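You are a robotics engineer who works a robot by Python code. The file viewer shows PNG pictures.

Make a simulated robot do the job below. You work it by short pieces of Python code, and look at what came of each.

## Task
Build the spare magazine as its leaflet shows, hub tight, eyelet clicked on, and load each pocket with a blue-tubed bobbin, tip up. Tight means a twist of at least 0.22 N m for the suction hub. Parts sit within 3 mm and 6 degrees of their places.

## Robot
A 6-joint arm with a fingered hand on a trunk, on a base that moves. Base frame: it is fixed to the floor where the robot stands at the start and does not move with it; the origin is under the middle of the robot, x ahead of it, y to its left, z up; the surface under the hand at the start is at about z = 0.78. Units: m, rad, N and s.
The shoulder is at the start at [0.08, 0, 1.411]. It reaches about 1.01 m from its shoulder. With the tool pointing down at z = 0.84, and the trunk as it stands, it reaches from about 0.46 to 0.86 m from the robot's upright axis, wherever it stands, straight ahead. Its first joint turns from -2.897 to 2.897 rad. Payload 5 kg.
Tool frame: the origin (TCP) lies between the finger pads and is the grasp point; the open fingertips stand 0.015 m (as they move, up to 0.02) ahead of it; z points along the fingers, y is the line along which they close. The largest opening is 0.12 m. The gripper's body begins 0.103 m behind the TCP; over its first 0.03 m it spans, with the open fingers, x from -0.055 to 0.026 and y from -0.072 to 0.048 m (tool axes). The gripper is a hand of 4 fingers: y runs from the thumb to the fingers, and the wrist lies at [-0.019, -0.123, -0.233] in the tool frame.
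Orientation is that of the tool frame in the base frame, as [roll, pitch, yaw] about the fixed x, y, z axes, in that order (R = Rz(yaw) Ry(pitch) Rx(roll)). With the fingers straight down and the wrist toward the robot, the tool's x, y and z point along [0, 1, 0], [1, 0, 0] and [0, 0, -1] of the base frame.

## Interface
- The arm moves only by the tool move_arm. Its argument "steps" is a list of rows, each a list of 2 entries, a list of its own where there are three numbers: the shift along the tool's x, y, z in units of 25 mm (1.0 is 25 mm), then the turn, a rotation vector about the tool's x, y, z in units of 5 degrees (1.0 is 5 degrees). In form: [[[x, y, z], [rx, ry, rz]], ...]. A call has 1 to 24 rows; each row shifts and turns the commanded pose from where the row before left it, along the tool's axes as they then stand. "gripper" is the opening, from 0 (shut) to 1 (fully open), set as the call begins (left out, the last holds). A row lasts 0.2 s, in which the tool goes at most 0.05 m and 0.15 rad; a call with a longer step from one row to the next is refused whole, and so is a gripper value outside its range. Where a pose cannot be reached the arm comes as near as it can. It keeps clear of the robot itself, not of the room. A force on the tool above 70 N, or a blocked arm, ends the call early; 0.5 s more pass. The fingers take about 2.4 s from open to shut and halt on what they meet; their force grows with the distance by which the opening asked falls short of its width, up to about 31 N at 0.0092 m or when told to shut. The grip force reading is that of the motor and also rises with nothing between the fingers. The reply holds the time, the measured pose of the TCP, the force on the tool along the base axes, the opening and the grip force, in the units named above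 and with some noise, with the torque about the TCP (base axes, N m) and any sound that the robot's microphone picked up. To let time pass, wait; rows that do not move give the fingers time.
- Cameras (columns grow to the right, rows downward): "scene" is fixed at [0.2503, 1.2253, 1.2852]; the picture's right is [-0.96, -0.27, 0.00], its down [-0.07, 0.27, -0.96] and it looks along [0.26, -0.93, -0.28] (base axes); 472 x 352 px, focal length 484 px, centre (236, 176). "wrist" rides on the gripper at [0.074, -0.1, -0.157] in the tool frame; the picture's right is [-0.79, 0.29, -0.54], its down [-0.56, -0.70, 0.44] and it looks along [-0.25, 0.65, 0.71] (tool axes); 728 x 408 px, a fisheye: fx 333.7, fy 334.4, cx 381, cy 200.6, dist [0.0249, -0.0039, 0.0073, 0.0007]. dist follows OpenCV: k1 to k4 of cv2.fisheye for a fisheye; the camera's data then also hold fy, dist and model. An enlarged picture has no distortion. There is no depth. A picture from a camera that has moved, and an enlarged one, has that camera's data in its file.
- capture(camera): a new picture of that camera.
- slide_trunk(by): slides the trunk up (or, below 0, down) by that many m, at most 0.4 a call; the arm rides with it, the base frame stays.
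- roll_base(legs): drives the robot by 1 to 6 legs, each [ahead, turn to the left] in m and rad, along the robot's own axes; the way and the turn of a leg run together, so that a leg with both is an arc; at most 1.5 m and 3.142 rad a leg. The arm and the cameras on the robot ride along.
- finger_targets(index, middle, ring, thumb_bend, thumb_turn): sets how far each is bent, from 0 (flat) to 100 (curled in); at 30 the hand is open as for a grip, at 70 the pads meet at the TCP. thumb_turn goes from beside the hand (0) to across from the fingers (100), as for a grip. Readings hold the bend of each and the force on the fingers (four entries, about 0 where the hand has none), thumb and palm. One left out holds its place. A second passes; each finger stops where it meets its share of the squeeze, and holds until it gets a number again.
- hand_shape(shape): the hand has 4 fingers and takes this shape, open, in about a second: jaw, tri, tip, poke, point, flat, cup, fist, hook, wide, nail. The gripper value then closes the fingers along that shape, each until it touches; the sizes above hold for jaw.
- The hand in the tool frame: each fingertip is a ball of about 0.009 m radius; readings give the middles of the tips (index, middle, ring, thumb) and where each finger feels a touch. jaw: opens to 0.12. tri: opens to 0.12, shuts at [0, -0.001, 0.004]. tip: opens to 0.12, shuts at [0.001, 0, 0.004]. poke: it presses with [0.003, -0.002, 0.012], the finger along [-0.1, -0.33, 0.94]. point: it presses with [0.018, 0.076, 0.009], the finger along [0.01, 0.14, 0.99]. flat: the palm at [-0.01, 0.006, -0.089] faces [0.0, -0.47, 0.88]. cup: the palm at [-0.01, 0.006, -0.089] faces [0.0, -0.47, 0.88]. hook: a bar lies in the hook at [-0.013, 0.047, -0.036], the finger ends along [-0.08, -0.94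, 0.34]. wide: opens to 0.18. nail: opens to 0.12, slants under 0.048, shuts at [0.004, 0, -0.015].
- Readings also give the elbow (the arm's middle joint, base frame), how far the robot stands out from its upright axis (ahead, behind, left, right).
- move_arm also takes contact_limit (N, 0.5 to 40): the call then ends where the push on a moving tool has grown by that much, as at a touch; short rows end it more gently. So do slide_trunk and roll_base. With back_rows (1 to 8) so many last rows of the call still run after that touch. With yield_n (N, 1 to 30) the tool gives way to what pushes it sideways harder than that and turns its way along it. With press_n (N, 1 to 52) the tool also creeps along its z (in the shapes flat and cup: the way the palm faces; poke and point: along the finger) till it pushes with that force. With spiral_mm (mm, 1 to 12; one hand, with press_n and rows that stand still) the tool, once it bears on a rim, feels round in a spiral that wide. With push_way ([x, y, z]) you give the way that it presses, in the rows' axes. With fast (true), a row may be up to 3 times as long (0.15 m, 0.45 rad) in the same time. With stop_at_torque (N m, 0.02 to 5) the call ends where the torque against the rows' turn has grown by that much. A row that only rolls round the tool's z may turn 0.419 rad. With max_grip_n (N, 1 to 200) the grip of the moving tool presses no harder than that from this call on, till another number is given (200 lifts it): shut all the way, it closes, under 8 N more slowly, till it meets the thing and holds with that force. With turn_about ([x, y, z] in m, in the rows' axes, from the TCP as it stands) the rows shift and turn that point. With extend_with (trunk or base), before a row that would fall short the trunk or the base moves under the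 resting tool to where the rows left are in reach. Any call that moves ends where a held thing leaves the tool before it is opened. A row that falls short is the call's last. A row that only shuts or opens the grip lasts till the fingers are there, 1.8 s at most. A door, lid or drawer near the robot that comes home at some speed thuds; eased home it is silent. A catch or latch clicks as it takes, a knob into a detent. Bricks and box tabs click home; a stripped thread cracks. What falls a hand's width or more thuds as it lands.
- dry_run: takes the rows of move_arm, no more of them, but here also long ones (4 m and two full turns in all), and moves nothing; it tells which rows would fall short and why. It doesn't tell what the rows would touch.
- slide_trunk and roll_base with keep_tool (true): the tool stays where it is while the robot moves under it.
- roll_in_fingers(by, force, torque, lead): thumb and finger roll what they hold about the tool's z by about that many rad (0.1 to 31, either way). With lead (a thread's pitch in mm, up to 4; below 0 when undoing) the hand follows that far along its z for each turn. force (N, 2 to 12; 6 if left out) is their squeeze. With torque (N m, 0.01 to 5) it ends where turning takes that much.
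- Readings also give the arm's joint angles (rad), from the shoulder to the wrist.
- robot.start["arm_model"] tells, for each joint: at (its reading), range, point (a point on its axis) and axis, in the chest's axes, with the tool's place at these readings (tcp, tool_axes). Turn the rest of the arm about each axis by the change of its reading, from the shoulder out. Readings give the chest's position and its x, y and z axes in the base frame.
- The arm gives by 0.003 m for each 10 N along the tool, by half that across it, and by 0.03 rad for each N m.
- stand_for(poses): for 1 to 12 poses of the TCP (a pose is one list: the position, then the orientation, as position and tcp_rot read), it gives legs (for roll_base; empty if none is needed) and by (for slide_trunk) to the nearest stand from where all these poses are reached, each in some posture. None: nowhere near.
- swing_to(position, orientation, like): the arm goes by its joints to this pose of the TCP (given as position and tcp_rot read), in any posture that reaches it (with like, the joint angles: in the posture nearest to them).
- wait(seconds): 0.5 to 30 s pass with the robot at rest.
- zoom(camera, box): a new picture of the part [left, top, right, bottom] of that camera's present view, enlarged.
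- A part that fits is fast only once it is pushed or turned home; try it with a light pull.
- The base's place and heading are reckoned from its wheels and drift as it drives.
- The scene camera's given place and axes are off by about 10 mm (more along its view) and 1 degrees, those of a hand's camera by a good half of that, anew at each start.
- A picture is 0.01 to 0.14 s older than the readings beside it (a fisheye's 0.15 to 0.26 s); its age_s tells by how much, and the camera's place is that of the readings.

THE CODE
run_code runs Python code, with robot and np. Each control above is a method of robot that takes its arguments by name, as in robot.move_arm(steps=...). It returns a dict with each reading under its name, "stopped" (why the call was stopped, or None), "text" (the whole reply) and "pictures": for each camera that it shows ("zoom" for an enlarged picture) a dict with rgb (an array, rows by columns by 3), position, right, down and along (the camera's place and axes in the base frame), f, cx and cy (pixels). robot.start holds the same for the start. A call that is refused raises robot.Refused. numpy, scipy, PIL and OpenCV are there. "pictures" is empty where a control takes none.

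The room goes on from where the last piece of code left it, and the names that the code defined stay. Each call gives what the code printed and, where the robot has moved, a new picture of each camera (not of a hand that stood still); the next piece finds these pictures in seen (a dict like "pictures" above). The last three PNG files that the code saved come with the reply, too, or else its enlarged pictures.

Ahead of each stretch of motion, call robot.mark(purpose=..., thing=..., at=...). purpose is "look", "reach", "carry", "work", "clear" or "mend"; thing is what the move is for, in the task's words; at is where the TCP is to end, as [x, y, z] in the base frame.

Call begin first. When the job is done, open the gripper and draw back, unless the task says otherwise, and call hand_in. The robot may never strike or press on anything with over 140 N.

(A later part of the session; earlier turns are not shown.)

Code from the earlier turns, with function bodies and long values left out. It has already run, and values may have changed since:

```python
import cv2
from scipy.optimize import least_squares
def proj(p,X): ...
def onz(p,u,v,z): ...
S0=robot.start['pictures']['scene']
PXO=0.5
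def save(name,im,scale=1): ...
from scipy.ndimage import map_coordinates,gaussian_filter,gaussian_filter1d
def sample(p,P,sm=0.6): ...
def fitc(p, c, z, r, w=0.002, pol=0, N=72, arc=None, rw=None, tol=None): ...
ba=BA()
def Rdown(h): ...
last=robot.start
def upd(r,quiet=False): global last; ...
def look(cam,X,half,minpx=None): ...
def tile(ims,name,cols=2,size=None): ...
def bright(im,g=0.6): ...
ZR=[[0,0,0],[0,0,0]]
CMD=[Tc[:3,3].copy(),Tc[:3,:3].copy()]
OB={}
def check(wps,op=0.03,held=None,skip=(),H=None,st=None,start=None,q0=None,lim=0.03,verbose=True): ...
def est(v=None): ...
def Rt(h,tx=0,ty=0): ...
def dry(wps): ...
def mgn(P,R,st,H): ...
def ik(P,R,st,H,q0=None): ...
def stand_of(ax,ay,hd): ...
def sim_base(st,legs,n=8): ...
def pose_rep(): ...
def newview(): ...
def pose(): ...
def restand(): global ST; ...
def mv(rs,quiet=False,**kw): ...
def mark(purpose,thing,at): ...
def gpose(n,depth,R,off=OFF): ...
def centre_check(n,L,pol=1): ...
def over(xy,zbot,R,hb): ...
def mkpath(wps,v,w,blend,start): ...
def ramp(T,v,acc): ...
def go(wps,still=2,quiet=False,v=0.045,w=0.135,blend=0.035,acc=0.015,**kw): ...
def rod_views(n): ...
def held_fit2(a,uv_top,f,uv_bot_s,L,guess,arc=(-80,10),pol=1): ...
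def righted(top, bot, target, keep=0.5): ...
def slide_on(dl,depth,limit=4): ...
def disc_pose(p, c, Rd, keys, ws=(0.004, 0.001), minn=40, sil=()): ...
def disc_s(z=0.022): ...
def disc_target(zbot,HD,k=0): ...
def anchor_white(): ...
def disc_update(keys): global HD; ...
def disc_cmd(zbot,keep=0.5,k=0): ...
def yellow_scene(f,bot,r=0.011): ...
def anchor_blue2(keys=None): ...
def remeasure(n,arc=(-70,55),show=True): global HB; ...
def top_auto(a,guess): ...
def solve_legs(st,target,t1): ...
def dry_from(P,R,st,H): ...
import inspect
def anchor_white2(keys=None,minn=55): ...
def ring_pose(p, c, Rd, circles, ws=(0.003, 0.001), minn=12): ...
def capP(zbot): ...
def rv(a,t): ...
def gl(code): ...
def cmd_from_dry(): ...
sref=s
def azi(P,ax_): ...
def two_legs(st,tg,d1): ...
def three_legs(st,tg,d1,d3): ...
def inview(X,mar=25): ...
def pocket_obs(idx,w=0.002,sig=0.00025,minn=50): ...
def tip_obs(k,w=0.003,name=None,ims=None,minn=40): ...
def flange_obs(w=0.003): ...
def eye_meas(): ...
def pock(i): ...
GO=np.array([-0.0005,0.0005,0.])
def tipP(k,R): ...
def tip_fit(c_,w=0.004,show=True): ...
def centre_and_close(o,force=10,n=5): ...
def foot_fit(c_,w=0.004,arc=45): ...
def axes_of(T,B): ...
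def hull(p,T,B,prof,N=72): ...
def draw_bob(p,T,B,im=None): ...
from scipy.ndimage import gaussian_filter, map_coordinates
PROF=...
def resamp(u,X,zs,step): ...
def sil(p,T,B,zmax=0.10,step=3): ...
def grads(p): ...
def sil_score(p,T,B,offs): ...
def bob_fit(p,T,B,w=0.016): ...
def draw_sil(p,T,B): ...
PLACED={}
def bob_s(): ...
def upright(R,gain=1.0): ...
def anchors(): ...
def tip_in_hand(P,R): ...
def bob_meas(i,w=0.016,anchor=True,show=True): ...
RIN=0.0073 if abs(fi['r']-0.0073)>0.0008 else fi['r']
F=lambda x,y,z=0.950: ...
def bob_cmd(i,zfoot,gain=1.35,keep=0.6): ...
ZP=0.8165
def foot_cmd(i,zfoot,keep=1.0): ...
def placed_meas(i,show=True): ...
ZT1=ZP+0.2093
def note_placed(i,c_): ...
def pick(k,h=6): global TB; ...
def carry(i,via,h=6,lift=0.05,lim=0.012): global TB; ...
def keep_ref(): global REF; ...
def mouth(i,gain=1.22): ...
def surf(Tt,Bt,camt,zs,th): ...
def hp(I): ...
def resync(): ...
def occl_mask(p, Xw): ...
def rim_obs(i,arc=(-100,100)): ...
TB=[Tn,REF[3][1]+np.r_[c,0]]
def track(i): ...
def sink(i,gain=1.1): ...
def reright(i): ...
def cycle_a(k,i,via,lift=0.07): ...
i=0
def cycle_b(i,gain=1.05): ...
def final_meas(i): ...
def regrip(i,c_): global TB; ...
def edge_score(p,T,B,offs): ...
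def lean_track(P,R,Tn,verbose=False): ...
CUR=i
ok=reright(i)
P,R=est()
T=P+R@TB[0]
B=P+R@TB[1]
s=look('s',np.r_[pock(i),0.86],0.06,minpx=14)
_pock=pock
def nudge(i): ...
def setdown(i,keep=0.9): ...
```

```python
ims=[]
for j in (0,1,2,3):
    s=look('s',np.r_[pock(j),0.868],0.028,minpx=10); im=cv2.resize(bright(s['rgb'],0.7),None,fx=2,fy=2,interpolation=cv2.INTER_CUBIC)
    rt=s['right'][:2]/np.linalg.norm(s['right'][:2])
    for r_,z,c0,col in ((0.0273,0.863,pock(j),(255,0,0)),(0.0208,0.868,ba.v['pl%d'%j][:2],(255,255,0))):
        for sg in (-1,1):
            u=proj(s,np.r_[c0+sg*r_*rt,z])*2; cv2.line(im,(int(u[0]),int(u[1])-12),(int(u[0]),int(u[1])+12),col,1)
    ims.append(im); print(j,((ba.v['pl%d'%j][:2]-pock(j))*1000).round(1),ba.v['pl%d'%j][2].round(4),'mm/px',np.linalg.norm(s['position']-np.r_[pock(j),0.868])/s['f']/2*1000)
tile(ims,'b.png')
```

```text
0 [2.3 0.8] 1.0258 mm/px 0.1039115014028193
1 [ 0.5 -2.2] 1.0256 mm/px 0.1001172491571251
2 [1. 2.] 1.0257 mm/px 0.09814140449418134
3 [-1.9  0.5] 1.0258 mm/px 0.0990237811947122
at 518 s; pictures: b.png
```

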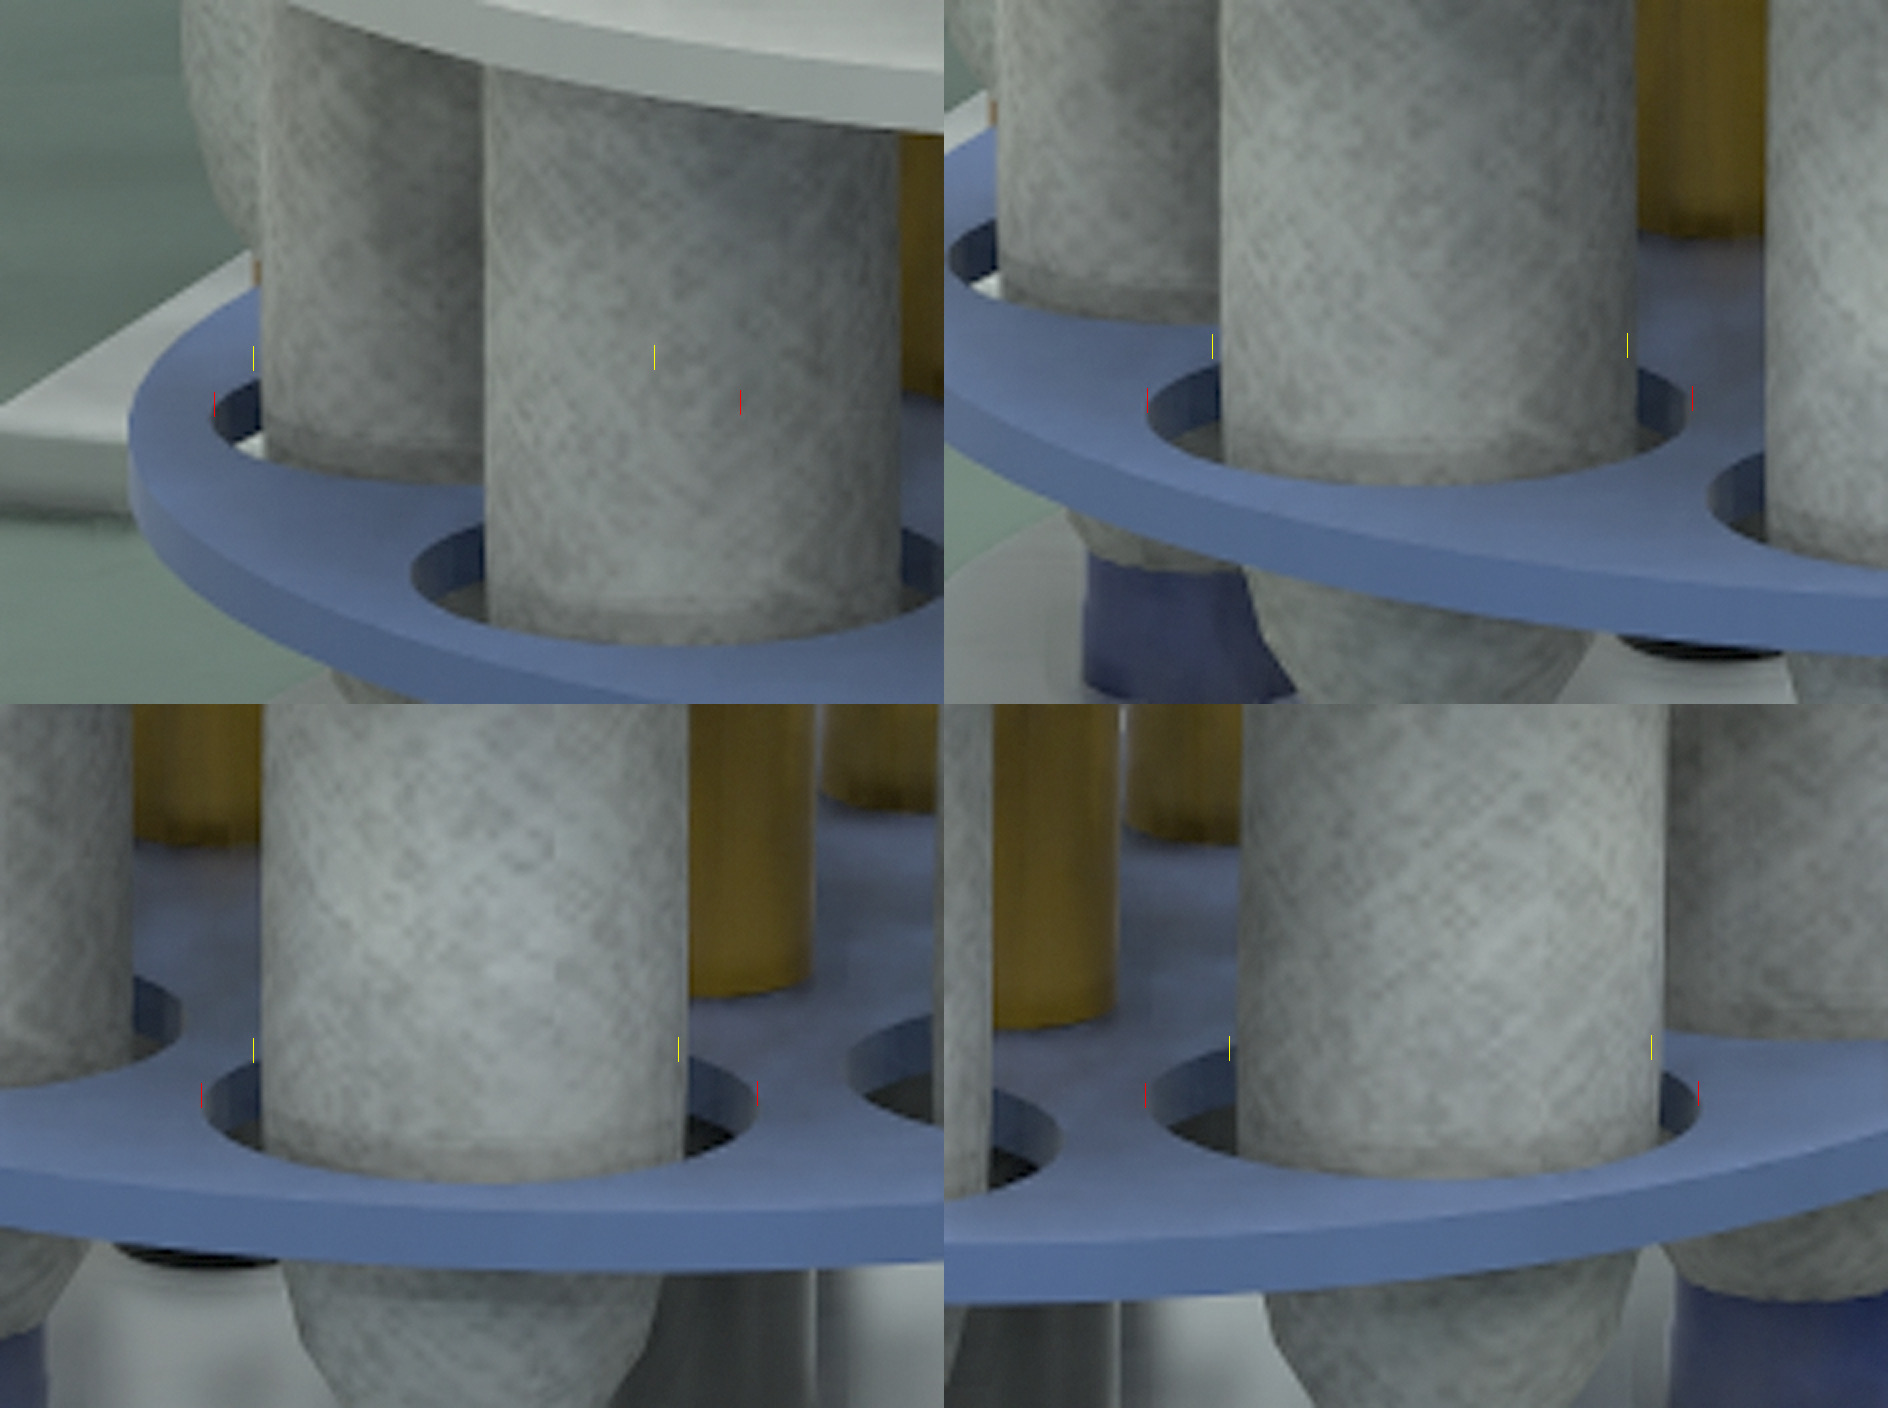

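```python
def edge_lat(c0,z,r_,sg,dz=0.002,w=0.003):
    cam=ba.cam(S0); v=c0-cam['position'][:2]; dist=np.linalg.norm(v); v/=dist; rt=np.array([v[1],-v[0]]); rt*=np.sign(rt@cam['right'][:2])
    e=c0+sg*rt*r_*np.sqrt(1-(r_/dist)**2)-v*r_**2/dist; s=look('s',np.r_[e,z],0.012,minpx=8)
    t=np.arange(-w,w,0.00005); X=np.stack([np.r_[e+sg*rt*a,z+b] for a in t for b in np.linspace(-dz,dz,7)]).reshape(len(t),7,3)
    I=sample(s,X).mean(1); g=np.linalg.norm(gaussian_filter1d(np.gradient(I,axis=0),3,axis=0),axis=1); k=g.argmax(); m=np.abs(t-t[k])<0.0005
    return (t[m]*g[m]**2).sum()/(g[m]**2).sum()*1000,s
c0=ba.v['white3'][:2]; ims=[]
for nm,z,r_,dz in (('plate',0.8145,0.13,0.001),('blue',0.860,0.13,0.0015),('white',0.926,0.13,0.0015)):
    a,s1=edge_lat(c0,z,r_,-1,dz); b,s2=edge_lat(c0,z,r_,1,dz); print(nm,'centre right by %.2f, radius %+.2f'%((b-a)/2,(a+b)/2)); ims+=[bright(s1['rgb'],0.7),bright(s2['rgb'],0.7)]
tile(ims,'b.png')
print(ba.v['mag'],ba.v['post'],ba.v['blue2'],ba.v['white3'],ba.v['flange'],ba.v['rodA'],ba.v['rodB'],ba.v['rodC'])
# the stored scene picture of the bare hub
for nm,z,r_ in (('flange',0.992,0.028),('body',0.97,0.024),('collar',0.938,0.0265)):
    cam=sref; v=c0-cam['position'][:2]; v/=np.linalg.norm(v); rt=np.array([v[1],-v[0]]); rt*=np.sign(rt@cam['right'][:2]); o=[]
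    for sg in(-1,1):
        t=np.arange(-0.003,0.003,0.00005); X=np.stack([np.r_[c0+sg*rt*(r_+a),z+b] for a in t for b in np.linspace(-0.002,0.002,7)]).reshape(len(t),7,3)
        I=sample(ba.cam(sref),X).mean(1); g=np.linalg.norm(gaussian_filter1d(np.gradient(I,axis=0),3,axis=0),axis=1); o.append(t[g.argmax()]*1000)
    print(nm,'centre right by %.2f radius %+.2f'%((o[1]-o[0])/2,(o[0]+o[1])/2))
```

```text
plate centre right by 0.16, radius -0.01
blue centre right by -0.22, radius -0.13
white centre right by 0.82, radius +0.01
[ 0.5992 -0.3021 -0.0834] [ 0.5992 -0.3021  0.9662] [ 0.5995 -0.3023 -0.0859] [ 0.5995 -0.3022 -0.088 ] [ 0.6001 -0.3017  0.9894] [ 0.6431 -0.3058  0.9277] [ 0.5804 -0.2623  0.9277] [ 0.5741 -0.3382  0.9277]
flange centre right by -1.38 radius +1.58
body centre right by 0.05 radius +0.20
collar centre right by 0.93 radius -0.67
at 518 s; pictures: b.png
```

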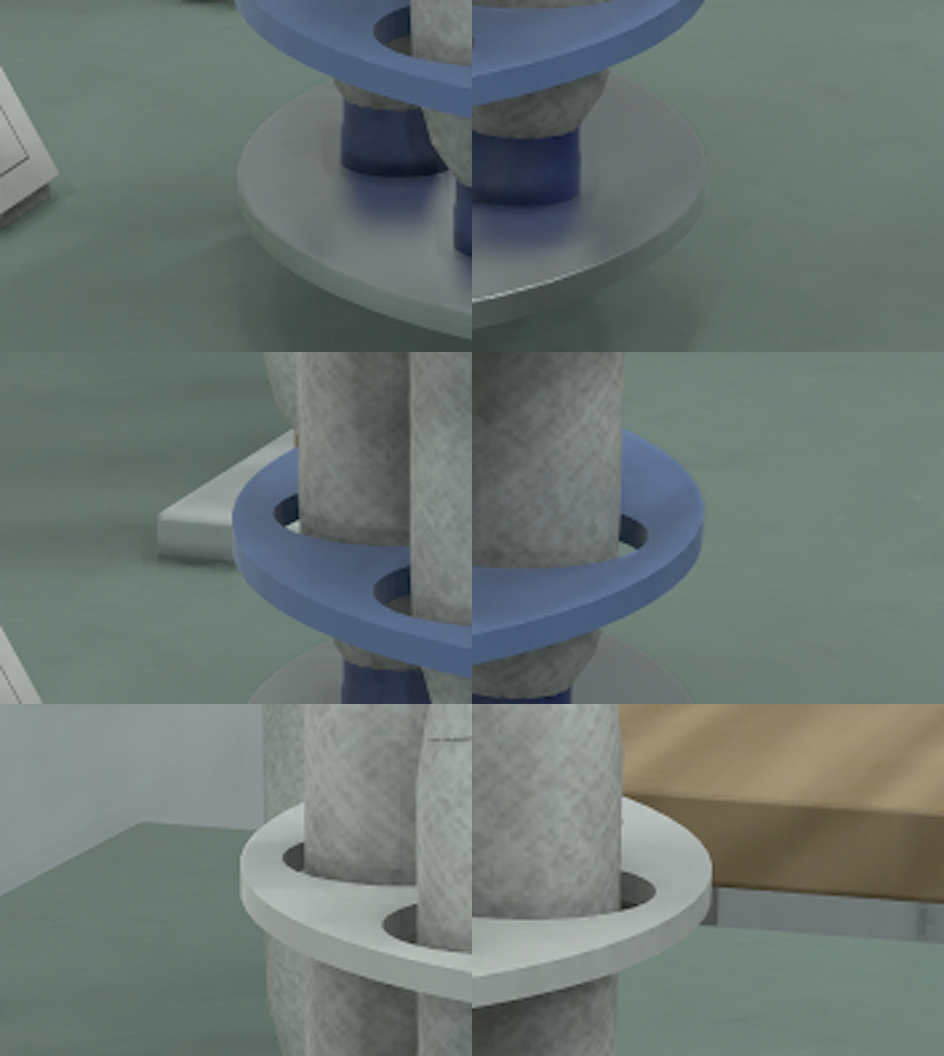

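```python
def nominal(i):
    a=ba.v['mag'][2]+np.radians(40*(i+0.5)); return ba.v['flange'][:2]+ba.v['disc'][2]*np.array([np.cos(a),np.sin(a)])
def pock(i): return 0.25*_pock(i)+0.75*nominal(i)
def report():
    for j in sorted(PLACED):
        c=ba.v['pl%d'%j]; print(j,'to white pocket',((c[:2]-_pock(j))*1000).round(1),'to nominal',((c[:2]-nominal(j))*1000).round(1),round(float(np.linalg.norm(c[:2]-nominal(j))*1000),1),'z',c[2].round(4))
report()
def setdown(i,keep=0.9,tol=0.0019,tries=2):
    for k_ in range(tries):
        Pc=foot_cmd(i,ZP,keep=keep); P0=CMD[0].copy(); up=max(0,Pc[2]+0.002-P0[2])
        w_=[(P0+[0,0,up],None)] if up>0 else []
        r=go(w_+[(np.r_[Pc[:2],P0[2]+up-0.0003],None),(Pc-[0,0,0.003],None)],v=0.0016,blend=0.0003,contact_limit=2.5 if up==0 else 3.0,still=0)
        if not r['stopped']:
            r=upd(robot.wait(seconds=0.5))
            if r['mean force'][2]<-0.3: print('NO TOUCH'); return False
        track(i); P,R=est(); off=(P+R@TB[1])[:2]-pock(i)
        if np.linalg.norm(off)<tol: break
        print('foot still off',off*1000); return False
    return release(i)
def release(i):
    mark('clear','blue-tubed bobbin',CMD[0]+[0,0,0.05])
    r=mv([ZR]*3,gripper=0.34,quiet=True)
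    c_,dd=final_meas(i)
    save('ov.png',draw_bob(dd,np.r_[c_,ZP+0.21],np.r_[c_,ZP])); note_placed(i,c_); tip_obs(None,name='pl%d'%i); return np.linalg.norm(c_-pock(i))<0.0023
i=1; CUR=i; resync(); Rb=Rdown(6); P0=CMD[0].copy(); Pt=np.r_[ba.v['pl1'][:2],ZT1-0.007]-Rb@GO
wps=[(P0+[0,0,0.036],None),(Pt+[0,0,0.036],Rb),(Pt,Rb)]
q,b,e,m_=check(wps,op=0.04,lim=0.02)
if min(b.values())>0.002:
    mark('mend','blue-tubed bobbin',Pt)
    r=go(wps,v=0.02,acc=0.008,blend=0.012); c_,dd=final_meas(i); print((c_-nominal(i))*1000,(c_-_pock(i))*1000)
```

```text
0 to white pocket [2.3 0.8] to nominal [ 1.8 -0.1] 1.8 z 1.0258
1 to white pocket [ 0.5 -2.2] to nominal [ 0.3 -2.9] 2.9 z 1.0256
2 to white pocket [1. 2.] to nominal [0.8 1.5] 1.7 z 1.0257
3 to white pocket [-1.9  0.5] to nominal [-2.2  0.2] 2.2 z 1.0258
4 to white pocket [0.4 0.4] to nominal [-0.2  0.3] 0.3 z 1.0258
ik err 0.0001 margin 0.70 q_end [-1.52  0.43  0.    1.39 -0.25 -1.23  0.42] {'pl0': 5, 'pl1': 6, 'pl2': 14}
t 520.0 pos [ 0.6461 -0.2423  1.0185] head 4.60 tilt [-0.21 -0.22] F [0.5, -0.5, 1.1] T [0.03, -0.03, -0.01] w 0.0419 g 0.0 H 1.5566 STOP: None
    mean force: [0.41, -0.03, 0.11] | joints allow a turn about the tool's z of: [1.396, -1.745]
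    true pos [ 0.6526 -0.2261  1.0185] read-cmd mm [-0.8  0.9 -0.3] rot [-0.21 -0.23 -0.05]
anchors [8] False []
off [ 0.2 -3.2] 9.68 66 rim [-0.2 -0.9] 40
[ 0.0879 -3.3833] [ 0.3368 -2.6118]
at 520 s; pictures: scene, wrist, 973_zoom.png, 974_zoom.png, 975_zoom.png
```

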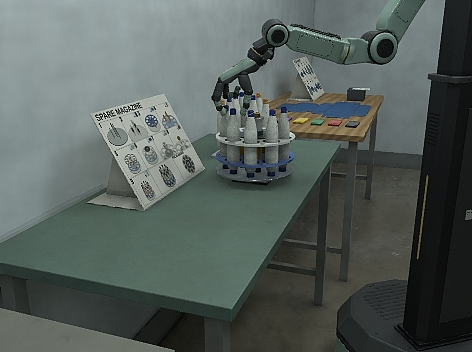

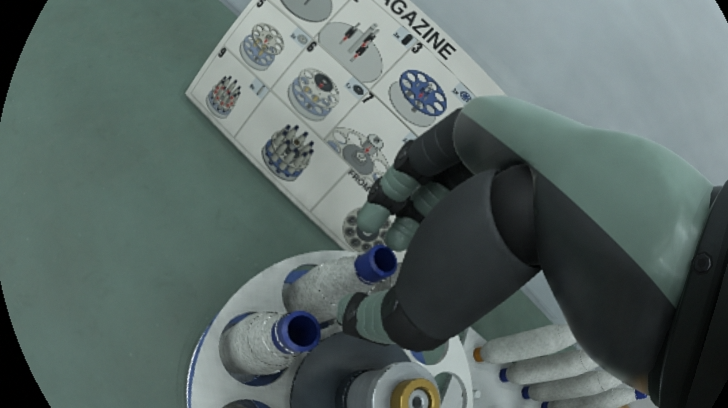

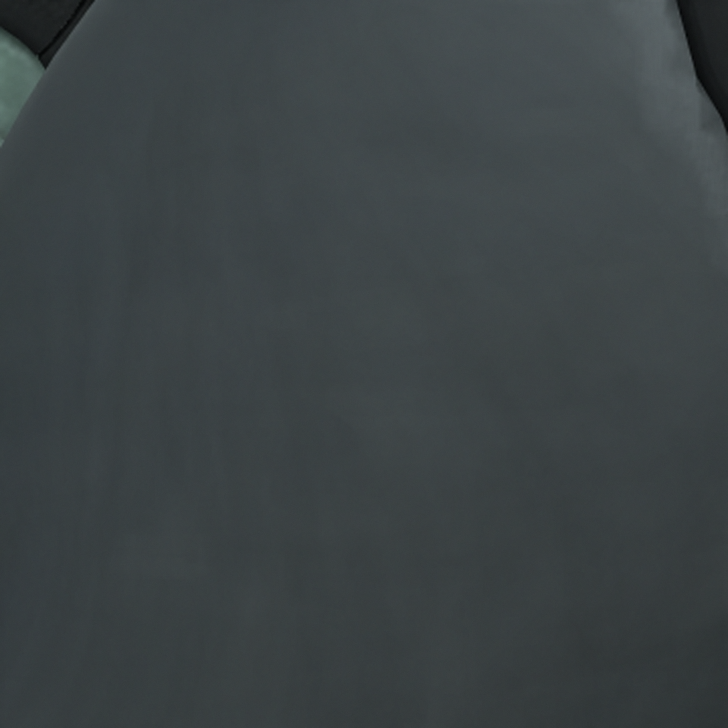

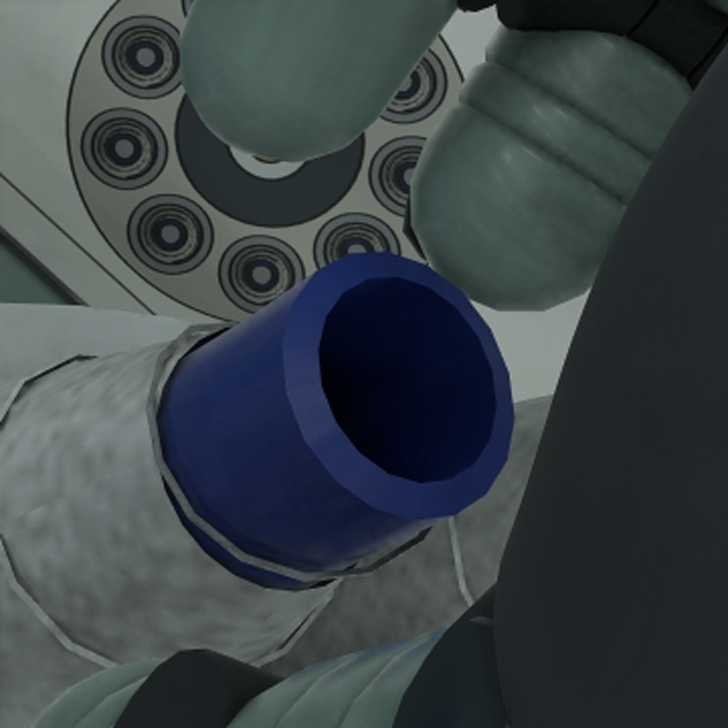

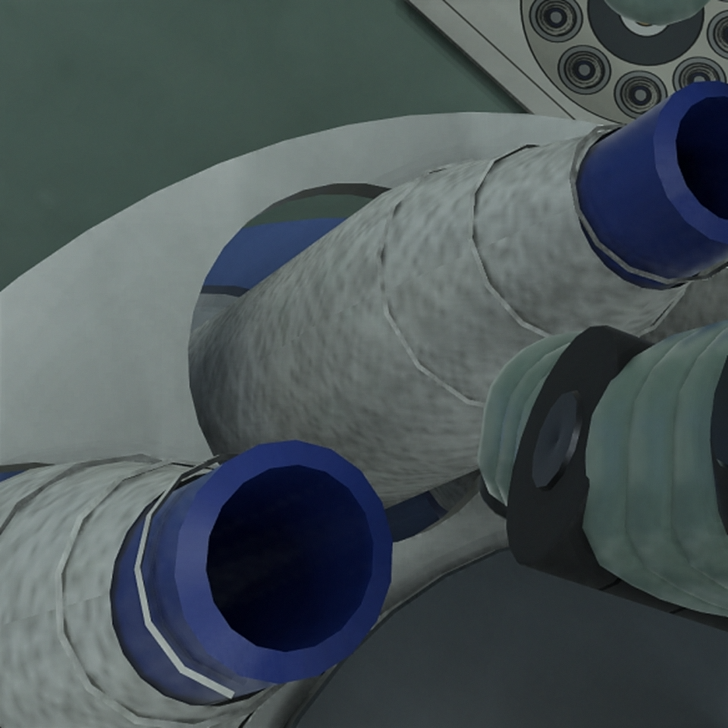

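```python
def regrip(i,c_,exp=(0.007,-0.009)):
    global TB
    PLACED.pop(i,None); OB.pop('pl%d'%i,None); n='pl%d'%i
    ba.obs=[o for o in ba.obs if not o['name'].startswith(n+'w')]; ba.v.pop(n,None); ba.pr.pop(n,None)
    P,R=est(); TB=[R.T@(np.r_[c_,ZT1]-P),R.T@(np.r_[c_,ZT1-0.21]-P)]; keep_ref(); o=TB[0].copy(); print('tip in tool',o*1000)
    mark('mend','blue-tubed bobbin',np.r_[pock(i),1.02])
    r=mv([[list(np.r_[o[0]+0.0008,o[1]-0.001,0.0072+o[2]]/0.025),[0,0,0]]]+[ZR]*6,gripper=0.0,max_grip_n=10); print(r['fingertips'],r['finger forces'])
    newview(); P,R=est(); TB[0]=np.array([-0.001,0.0012,P[2]-ZT1]); T,d,f=tip_in_hand(P,R); TB[0]=R.T@(T-P); TB[1]=R.T@(np.r_[c_,ZT1-0.21]-P)+np.r_[exp,0]
    Pc,Rc=bob_cmd(i,ZP+0.004,gain=1.0,keep=0.9)
    r=go([(Pc,Rc)],v=0.003,w=0.015,acc=0.002,still=3)
    # the tracking starts from the expected lean
    return track(i)
exec(inspect.getsource(_lt).replace("x","x")) if False else None
def lean_track(P,R,Tn):
    p0,P0,R0_,(Tt,Bt)=REF; zs=np.arange(0.112,0.150,0.0005); th=np.radians(np.arange(-45,40,1.2)); camt=R0_.T@(p0['position']-P0); X,Z=surf(Tt,Bt,camt,zs,th)
    c0=(TB[1]-Bt)[:2]; Bs=Bt+np.r_[c0,0]; fr=(Z/0.21)[...,None]; dT=Tn-Tt
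    p1=look('w',P+R@(0.45*Bs+0.55*Tn),0.05); ok=~(occl_mask(p0,X@R0_.T+P0)|occl_mask(p1,(X+fr*dT+(1-fr)*np.r_[c0,0])@R.T+P)); den=np.maximum(gaussian_filter(ok*1.,5),1e-3)
    def nm(I):
        I=np.nan_to_num(I); I=(I-gaussian_filter(I*ok,5)/den)[ok]; s=3*np.median(np.abs(I)); I=np.clip(I,-s,s); return (I-I.mean())/I.std()
    I0=nm(sample(p0,X@R0_.T+P0).mean(-1))
    v=(camt-Bs)[:2]; v/=np.linalg.norm(v); w=np.array([-v[1],v[0]]); a=np.arange(-0.012,0.0121,0.0002)
    es=edge_score(p1,P+R@Tn,P+R@Bs,(R@np.c_[a[:,None]*w,0*a].T).T[:,:2]); ac=a[es.argmax()]
    def sc(al,ac,sp):
        X2,_=surf(Tt,Bt,camt,zs,th+sp); return (I0*nm(sample(p1,(X2+fr*dT+(1-fr)*np.r_[c0+al*v+ac*w,0])@R.T+P).mean(-1))).mean()
    best=max((sc(al,ac,sp),al,sp) for al in np.arange(-0.012,0.0121,0.0006) for sp in np.radians(np.arange(-20,20.1,1.0)))
    best=max((sc(al,ac,sp),al,sp) for al in best[1]+np.arange(-0.0006,0.00061,0.00015) for sp in best[2]+np.radians(np.arange(-1,1.01,0.2)))
    print('   across %.1f (edge %.2f/%.2f) along %.1f spin %.1f ncc %.2f'%(ac*1000,es.max(),np.median(es),best[1]*1000,np.degrees(best[2]),best[0]))
    return c0+best[1]*v+ac*w,best[0]
print(regrip(i,c_)); P,R=est(); T=P+R@TB[0]; B=P+R@TB[1]
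s=look('s',np.r_[pock(i),0.86],0.06,minpx=14); save('b.png',draw_bob(s,T,B),2)
```

```text
tip in tool [-1.5275  0.1073 -7.8844]
t 521.9 pos [ 0.6458 -0.2425  1.0198] head 4.60 tilt [-0.21 -0.22] F [-0.5, 0.2, 0.6] T [-0.03, -0.05, 0.01] w 0.0095 g 6.4 H 1.5566 STOP: None
    mean force: [-0.02, -0.03, 0.35] | touch: [[0.0055, 0.007, 0.0049], [-0.0062, 0.0073, 0.0113], -, [0.0014, -0.0101, 0.0036]] | joints allow a turn about the tool's z of: [1.396, -1.745]
    true pos [ 0.6523 -0.2262  1.0198] read-cmd mm [-0.3  1.5  0.3] rot [-0.21 -0.23 -0.04]
[[0.0113, 0.011, 0.0056], [-0.0113, 0.0117, 0.0049], [-0.0322, -0.0083, -0.0657], [0.0003, -0.0176, 0.0048]] [1.3, 3.6, 0.1, 0.0, 4.1, 0.0]
t 523.6 pos [ 0.6489 -0.2396  1.0245] head 4.60 tilt [-2.1  -1.81] F [-0.2, -0.1, 0.5] T [0.0, 0.02, 0.0] w 0.0072 g 7.3 H 1.5566 STOP: None
    mean force: [0.0, 0.42, -0.02] | touch: [[0.0075, 0.0087, 0.0045], [-0.0074, 0.0048, 0.0037], -, [0.0002, -0.0074, 0.0039]] | joints allow a turn about the tool's z of: [1.396, -1.745]
    true pos [ 0.6553 -0.2233  1.0245] read-cmd mm [-0.2  1.2  0.3] rot [-0.37 -0.   -0.07]
anchors [] False [2]
   across 1.2 (edge 0.23/0.12) along 0.7 spin -12.0 ncc 0.68
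foot off (rigid) [ 8.1 -7.8] tracked [-0.7  0.4] ncc 0.68 z 0.8228 tip off [-2.3  2.6] err [-0.1  0.4  1. ]
True
at 524 s; pictures: scene, wrist, sink.png, b.png
```

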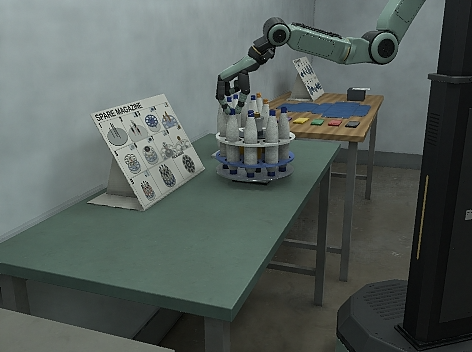

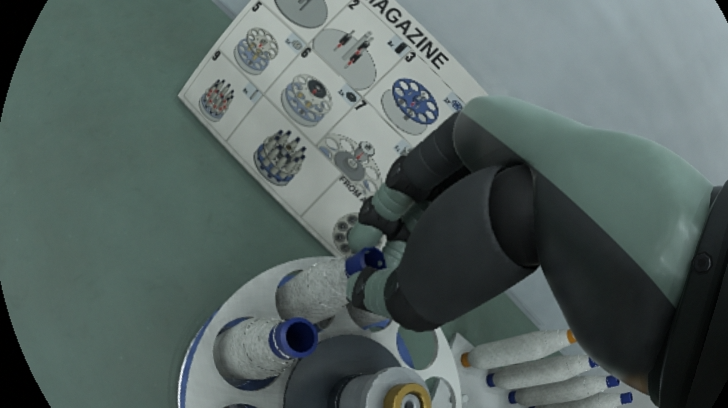

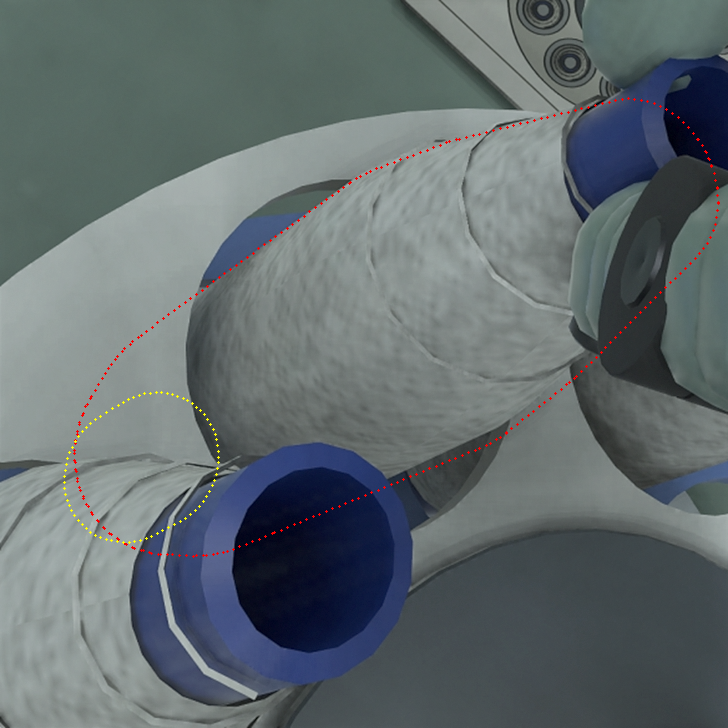

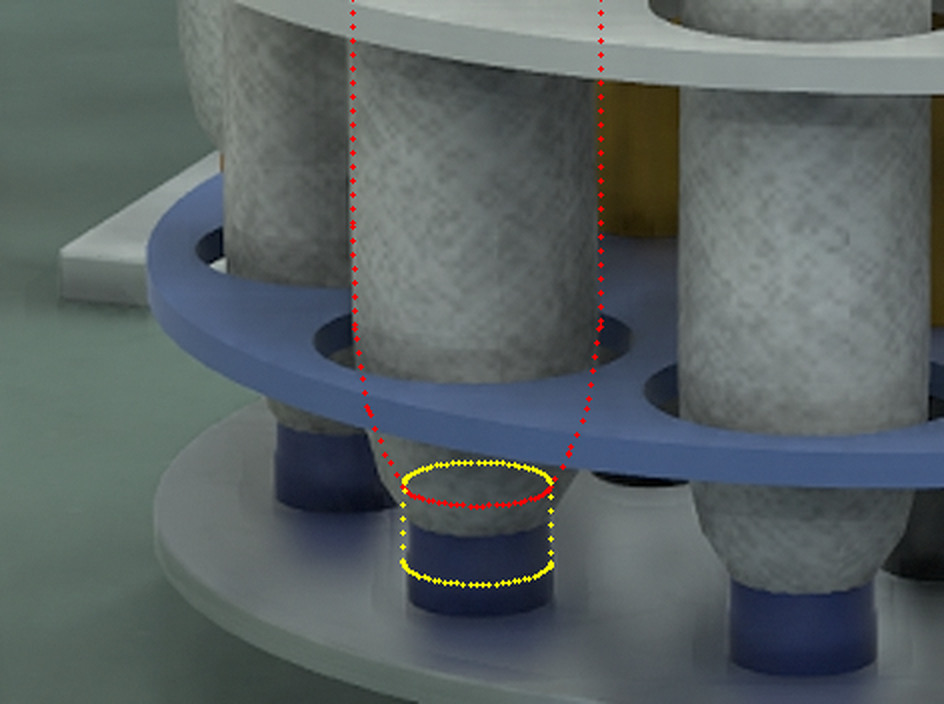

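```python
P,R=est(); dz=(P+R@TB[0])[2]-ZT1; print(dz)
TB[0]=TB[0]+R.T@np.array([0.7*dz,-0.4*dz,-dz]); T,d,f=tip_in_hand(P,R); TB[0]=R.T@(T-P); print('tip',(T[:2]-pock(i))*1000,TB[0]*1000,last['finger forces'])
dd=look('w',np.r_[pock(i),0.94],0.05); B0=np.r_[pock(i),ZT1-0.21]; v=dd['position'][:2]-B0[:2]; v/=np.linalg.norm(v); w=np.array([-v[1],v[0]]); a=np.arange(-0.008,0.008,0.0001)
es=edge_score(dd,T,B0,a[:,None]*w); print('across',a[es.argmax()]*1000,w,es.max())
B=B0+np.r_[a[es.argmax()]*w,0]
save('sink.png',draw_bob(dd,T,B)); s=look('s',np.r_[pock(i),0.84],0.035,minpx=10); save('b.png',draw_bob(s,T,B),2)
```

```text
0.005331094581851437
tip [2.9916 1.4666] [ 0.7271  1.3674 -0.5349] [5.2, 4.5, 0.1, 0.0, 6.3, 0.0]
across 0.4999999999999484 [-0.4878 -0.873 ] 0.2789994462978978
at 524 s; pictures: sink.png, b.png
```

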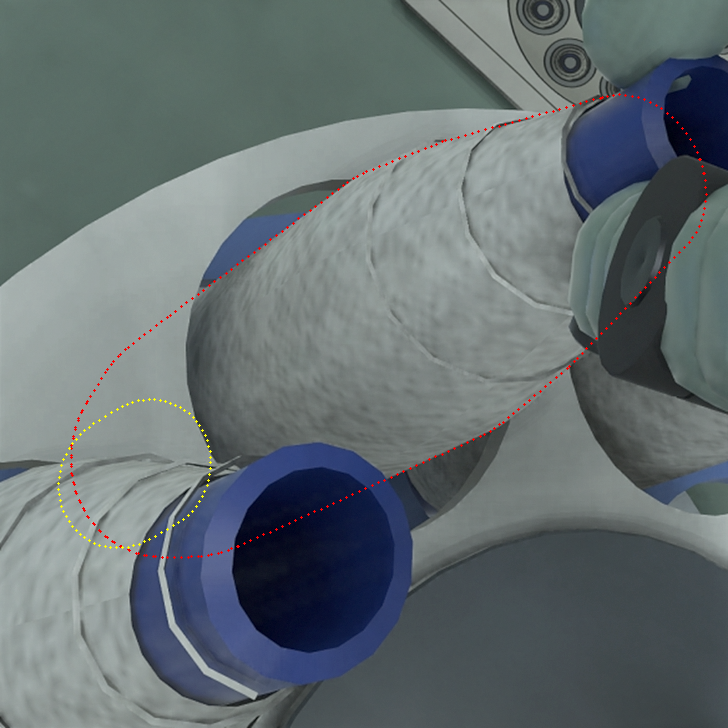

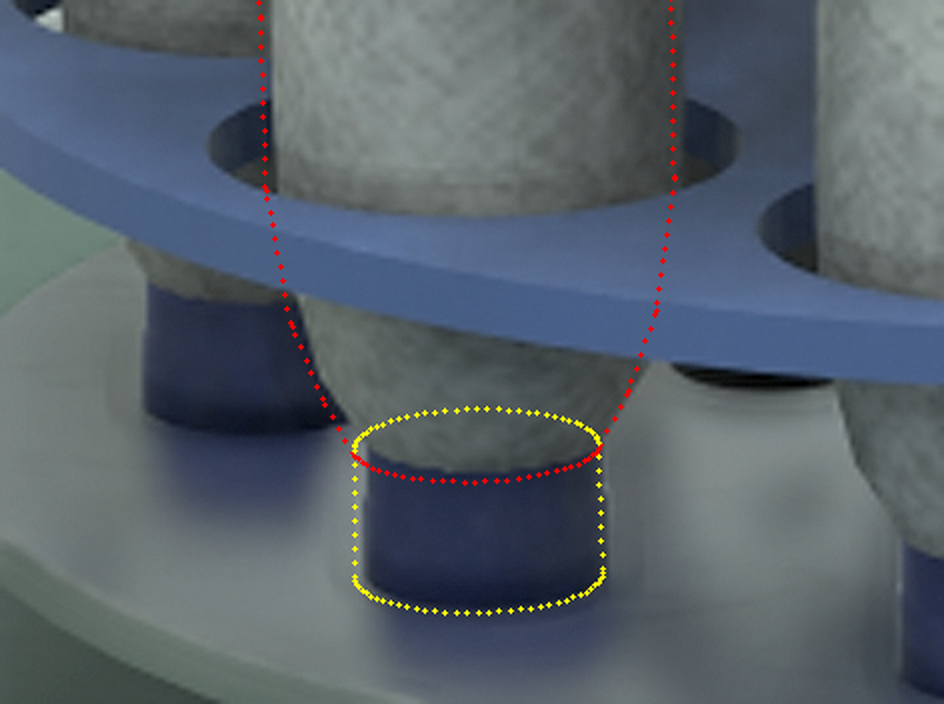

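```python
print(release(i)); report()
```

```text
anchors [] False [2]
off [-0.6  0.2] 9.68 54 rim [-0.5 -0.5] 34
True
0 to white pocket [2. 1.] to nominal [1.5 0. ] 1.5 z 1.0255
1 to white pocket [-0.4  0.7] to nominal [-0.6 -0. ] 0.6 z 1.0258
2 to white pocket [1. 2.] to nominal [0.8 1.5] 1.7 z 1.0257
3 to white pocket [-1.9  0.5] to nominal [-2.2  0.3] 2.2 z 1.0259
4 to white pocket [0.4 0.4] to nominal [-0.1  0.3] 0.3 z 1.0259
at 526 s; pictures: scene, wrist, ov.png
```

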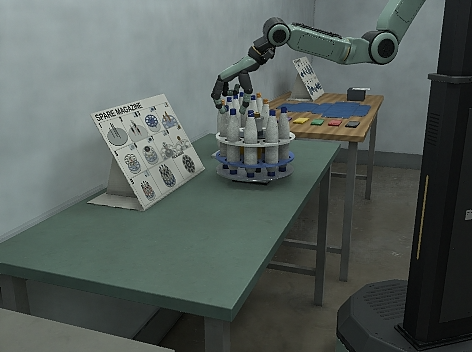

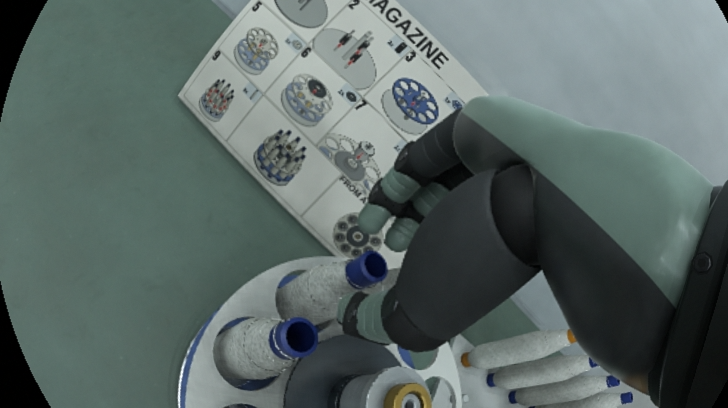

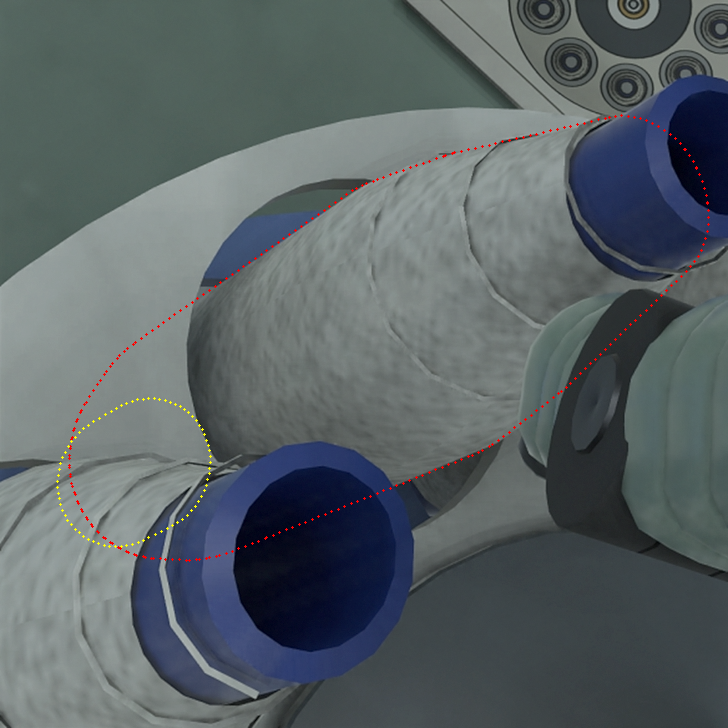

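```python
def centre_and_close(o,force=10,n=7):
    sh=np.r_[o[0]-GO[0],o[1]-GO[1],0.0075+o[2]]
    return mv([[list(sh/0.025),[0,0,0]]]+[ZR]*7,gripper=0.0,max_grip_n=force)
EXP=np.array([0.011,-0.013,0])
i=8; CUR=i; print(cycle_a('10',i,[(0.712,-0.605,0.90),(0.704,-0.50,0.948)]))
```

```text
ik err 0.0000 margin 0.66 q_end [-0.8   0.64  0.    0.97  0.22 -1.   -0.37] {'bob10': 6, 'pl1': 6, 'pl2': 19}
t 529.1 pos [ 0.7619 -0.6386  0.9977] head 4.77 tilt [-0.51 -0.08] F [-0.3, -0.9, 1.0] T [-0.01, 0.0, -0.01] w 0.043 g 0.1 H 1.5566 STOP: None
    mean force: [0.04, -0.22, -0.54] | joints allow a turn about the tool's z of: [1.396, -0.524]
    true pos [ 0.7778 -0.6195  0.9977] read-cmd mm [-1.  -0.2  3.2] rot [-0.51 -0.09  0.13]
tip in tool [-1.2  1.3 -3.8] 65 9.7
t 531.2 pos [ 0.7617 -0.6381  0.9945] head 4.77 tilt [-0.5  -0.19] F [-0.7, -0.6, -0.3] T [0.05, -0.02, 0.0] w 0.008 g 7.6 H 1.5566 STOP: None
    mean force: [0.09, 0.15, 0.01] | touch: [[0.0074, 0.003, 0.006], [-0.006, 0.0061, 0.0049], -, [-0.0024, -0.0108, 0.0038]] | joints allow a turn about the tool's z of: [1.396, -0.524]
    true pos [ 0.7776 -0.619   0.9945] read-cmd mm [-2.1  0.9  3.7] rot [-0.5  -0.2   0.13]
[[0.0119, 0.0094, 0.0053], [-0.0109, 0.0114, 0.0052], [-0.0328, -0.0075, -0.0717], [-0.0006, -0.0181, 0.0036]] [3.7, 2.5, 0.0, 0.1, 6.1, 0.1]
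tip [-2.4 -1.2 -7.3] foot [  0.6  -0.3 202.7]
ik err 0.0000 margin 0.52 q_end [-1.33  0.47  0.    1.71 -0.18 -1.49  0.15] {'whitedisc': 12, 'pl0': 24, 'bob00': 27, 'cap2': 28, 'bob20': 32}
t 535.3 pos [ 0.6758 -0.3549  1.1494] head 4.64 tilt [-2.96 -4.  ] F [-0.1, 0.8, -1.2] T [0.01, -0.03, -0.04] w 0.0097 g 10.2 H 1.5566 STOP: None
    mean force: [-0.04, -0.34, -0.62] | touch: [[0.0067, 0.0043, 0.0049], [-0.007, 0.0066, 0.0061], -, [-0.0014, -0.0099, 0.0035]] | joints allow a turn about the tool's z of: [1.571, -2.269]
    true pos [ 0.685  -0.338   1.1494] read-cmd mm [-0.8  1.2  2. ] rot [-0.28  0.02 -0.12]
[[0.0113, 0.0084, 0.0049], [-0.0116, 0.0124, 0.0039], [-0.0328, -0.0053, -0.0775], [-0.0006, -0.0181, 0.0036]] [5.7, 4.2, 0.0, 0.1, 8.7, 0.0]
anchors [7, 8] True [2, 3, 0, 1]
tip fit failed
foot off mm [ 6.  -6.9] z 0.9469 tip off [-0.1  1.3] q [0.281 0.195 0.081] in tool [-2.4 -0.2 -7.3] [  0.6  -8.8 202.5] err [-0.1  1.3  1.9]
True
at 535 s; pictures: scene, wrist, pick.png, ov.png
```

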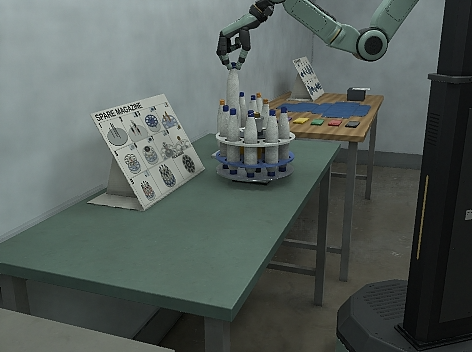

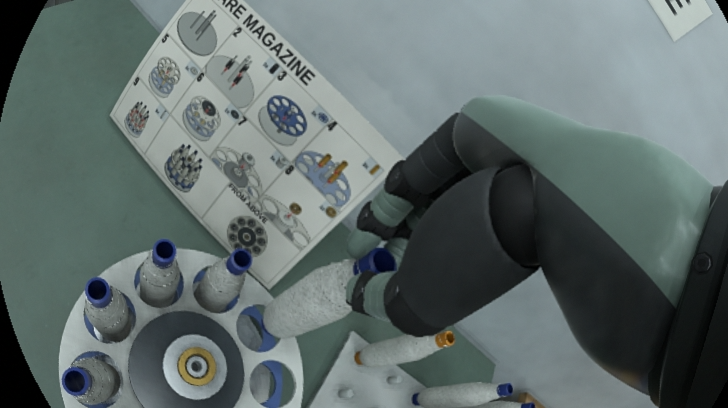

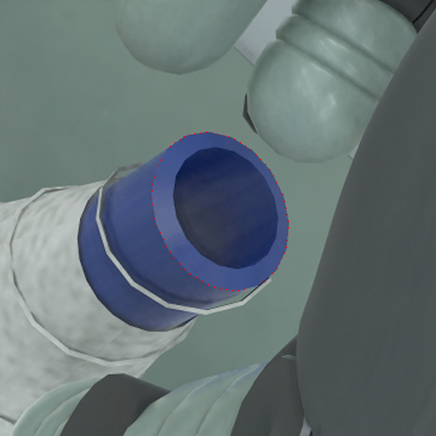

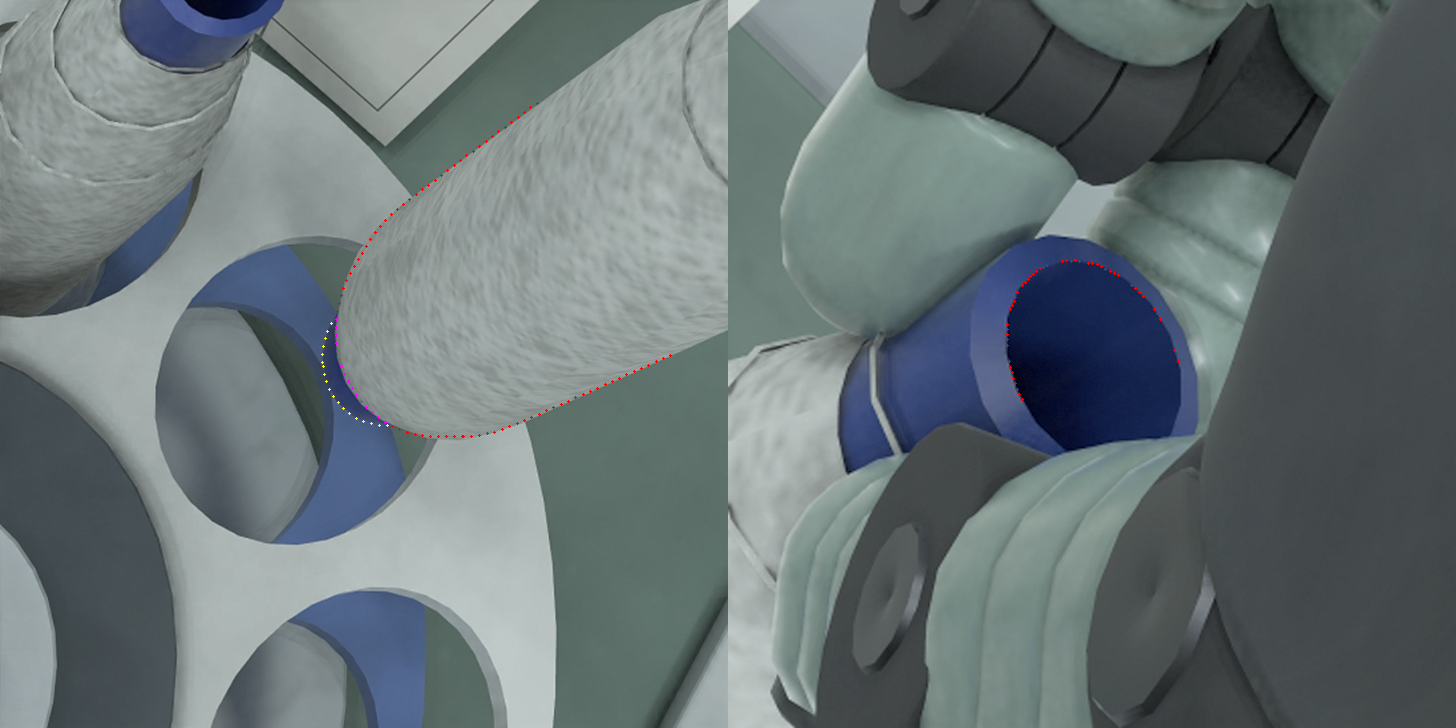

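```python
def tip_in_hand(P,R):
    c_=P+R@TB[0]; d=look('w',c_,0.022,minpx=20); az=np.degrees(np.arctan2(*(d['position'][:2]-c_[:2])[::-1]))
    f=fitc(d,c_[:2],c_[2],RIN,w=0.003,rw=0.0002,pol=1,arc=(az-200,az+10))
    if f and f['n']>30 and abs(f['r']-RIN)<0.0009:
        E=np.array([onz(d,u,v,c_[2])[:2] for u,v in f['uv']]); c=least_squares(lambda x:(np.linalg.norm(E-x,axis=1)-RIN)*1e4,f['c'],loss='cauchy',x_scale=1e-3).x
        return np.r_[c,c_[2]],d,f
    print('tip fit failed'); return c_,d,f
T,B=bob_meas(i,w=0.004,anchor=True,show=False); keep_ref()
cycle_b(i,1.0); report()
```

```text
anchors [7, 8] True [2, 3, 0, 1]
foot off mm [ 5.9 -7. ] z 0.9469 tip off [0.2 1.3] q [0.296 0.201 0.103] in tool [-2.5  0.  -7.3] [  0.5  -8.9 202.5] err [-0.1  1.3  1.9]
t 538.3 pos [ 0.676  -0.3556  1.023 ] head 4.53 tilt [-0.76 -2.74] F [-0.3, -0.7, -1.0] T [0.03, 0.03, 0.03] w 0.008 g 10.0 H 1.5566 STOP: None
    mean force: [0.06, 0.22, -0.91] | touch: [[0.0081, 0.0041, 0.0043], [-0.0059, 0.0081, 0.0068], -, [-0.0006, -0.0109, 0.004]] | joints allow a turn about the tool's z of: [1.745, -1.745]
    true pos [ 0.6852 -0.3387  1.023 ] read-cmd mm [ 0.1  0.6 -0.6] rot [-0.36 -0.21 -0.09]
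anchors [7, 8] True [2, 0, 1]
   across -4.0 (edge 0.23/0.10) along -2.0 spin 2.0 ncc 0.80
foot off (rigid) [ 1.6 -0.7] tracked [ 1.4 -5.1] ncc 0.8 z 0.82 tip off [0.1 0.4] err [ 0.7  0.2 -1. ]
False
0 to white pocket [ 3.3 -0.3] to nominal [ 2.8 -1.1] 3.0 z 1.0249
1 to white pocket [-0.3  0.6] to nominal [-0.5 -0.1] 0.6 z 1.0257
2 to white pocket [1. 2.] to nominal [0.8 1.5] 1.7 z 1.0259
3 to white pocket [-1.7  0.4] to nominal [-2.1  0.3] 2.1 z 1.0259
4 to white pocket [0.6 0.3] to nominal [-0.   0.2] 0.2 z 1.0259
at 538 s; pictures: scene, wrist, sink.png
```

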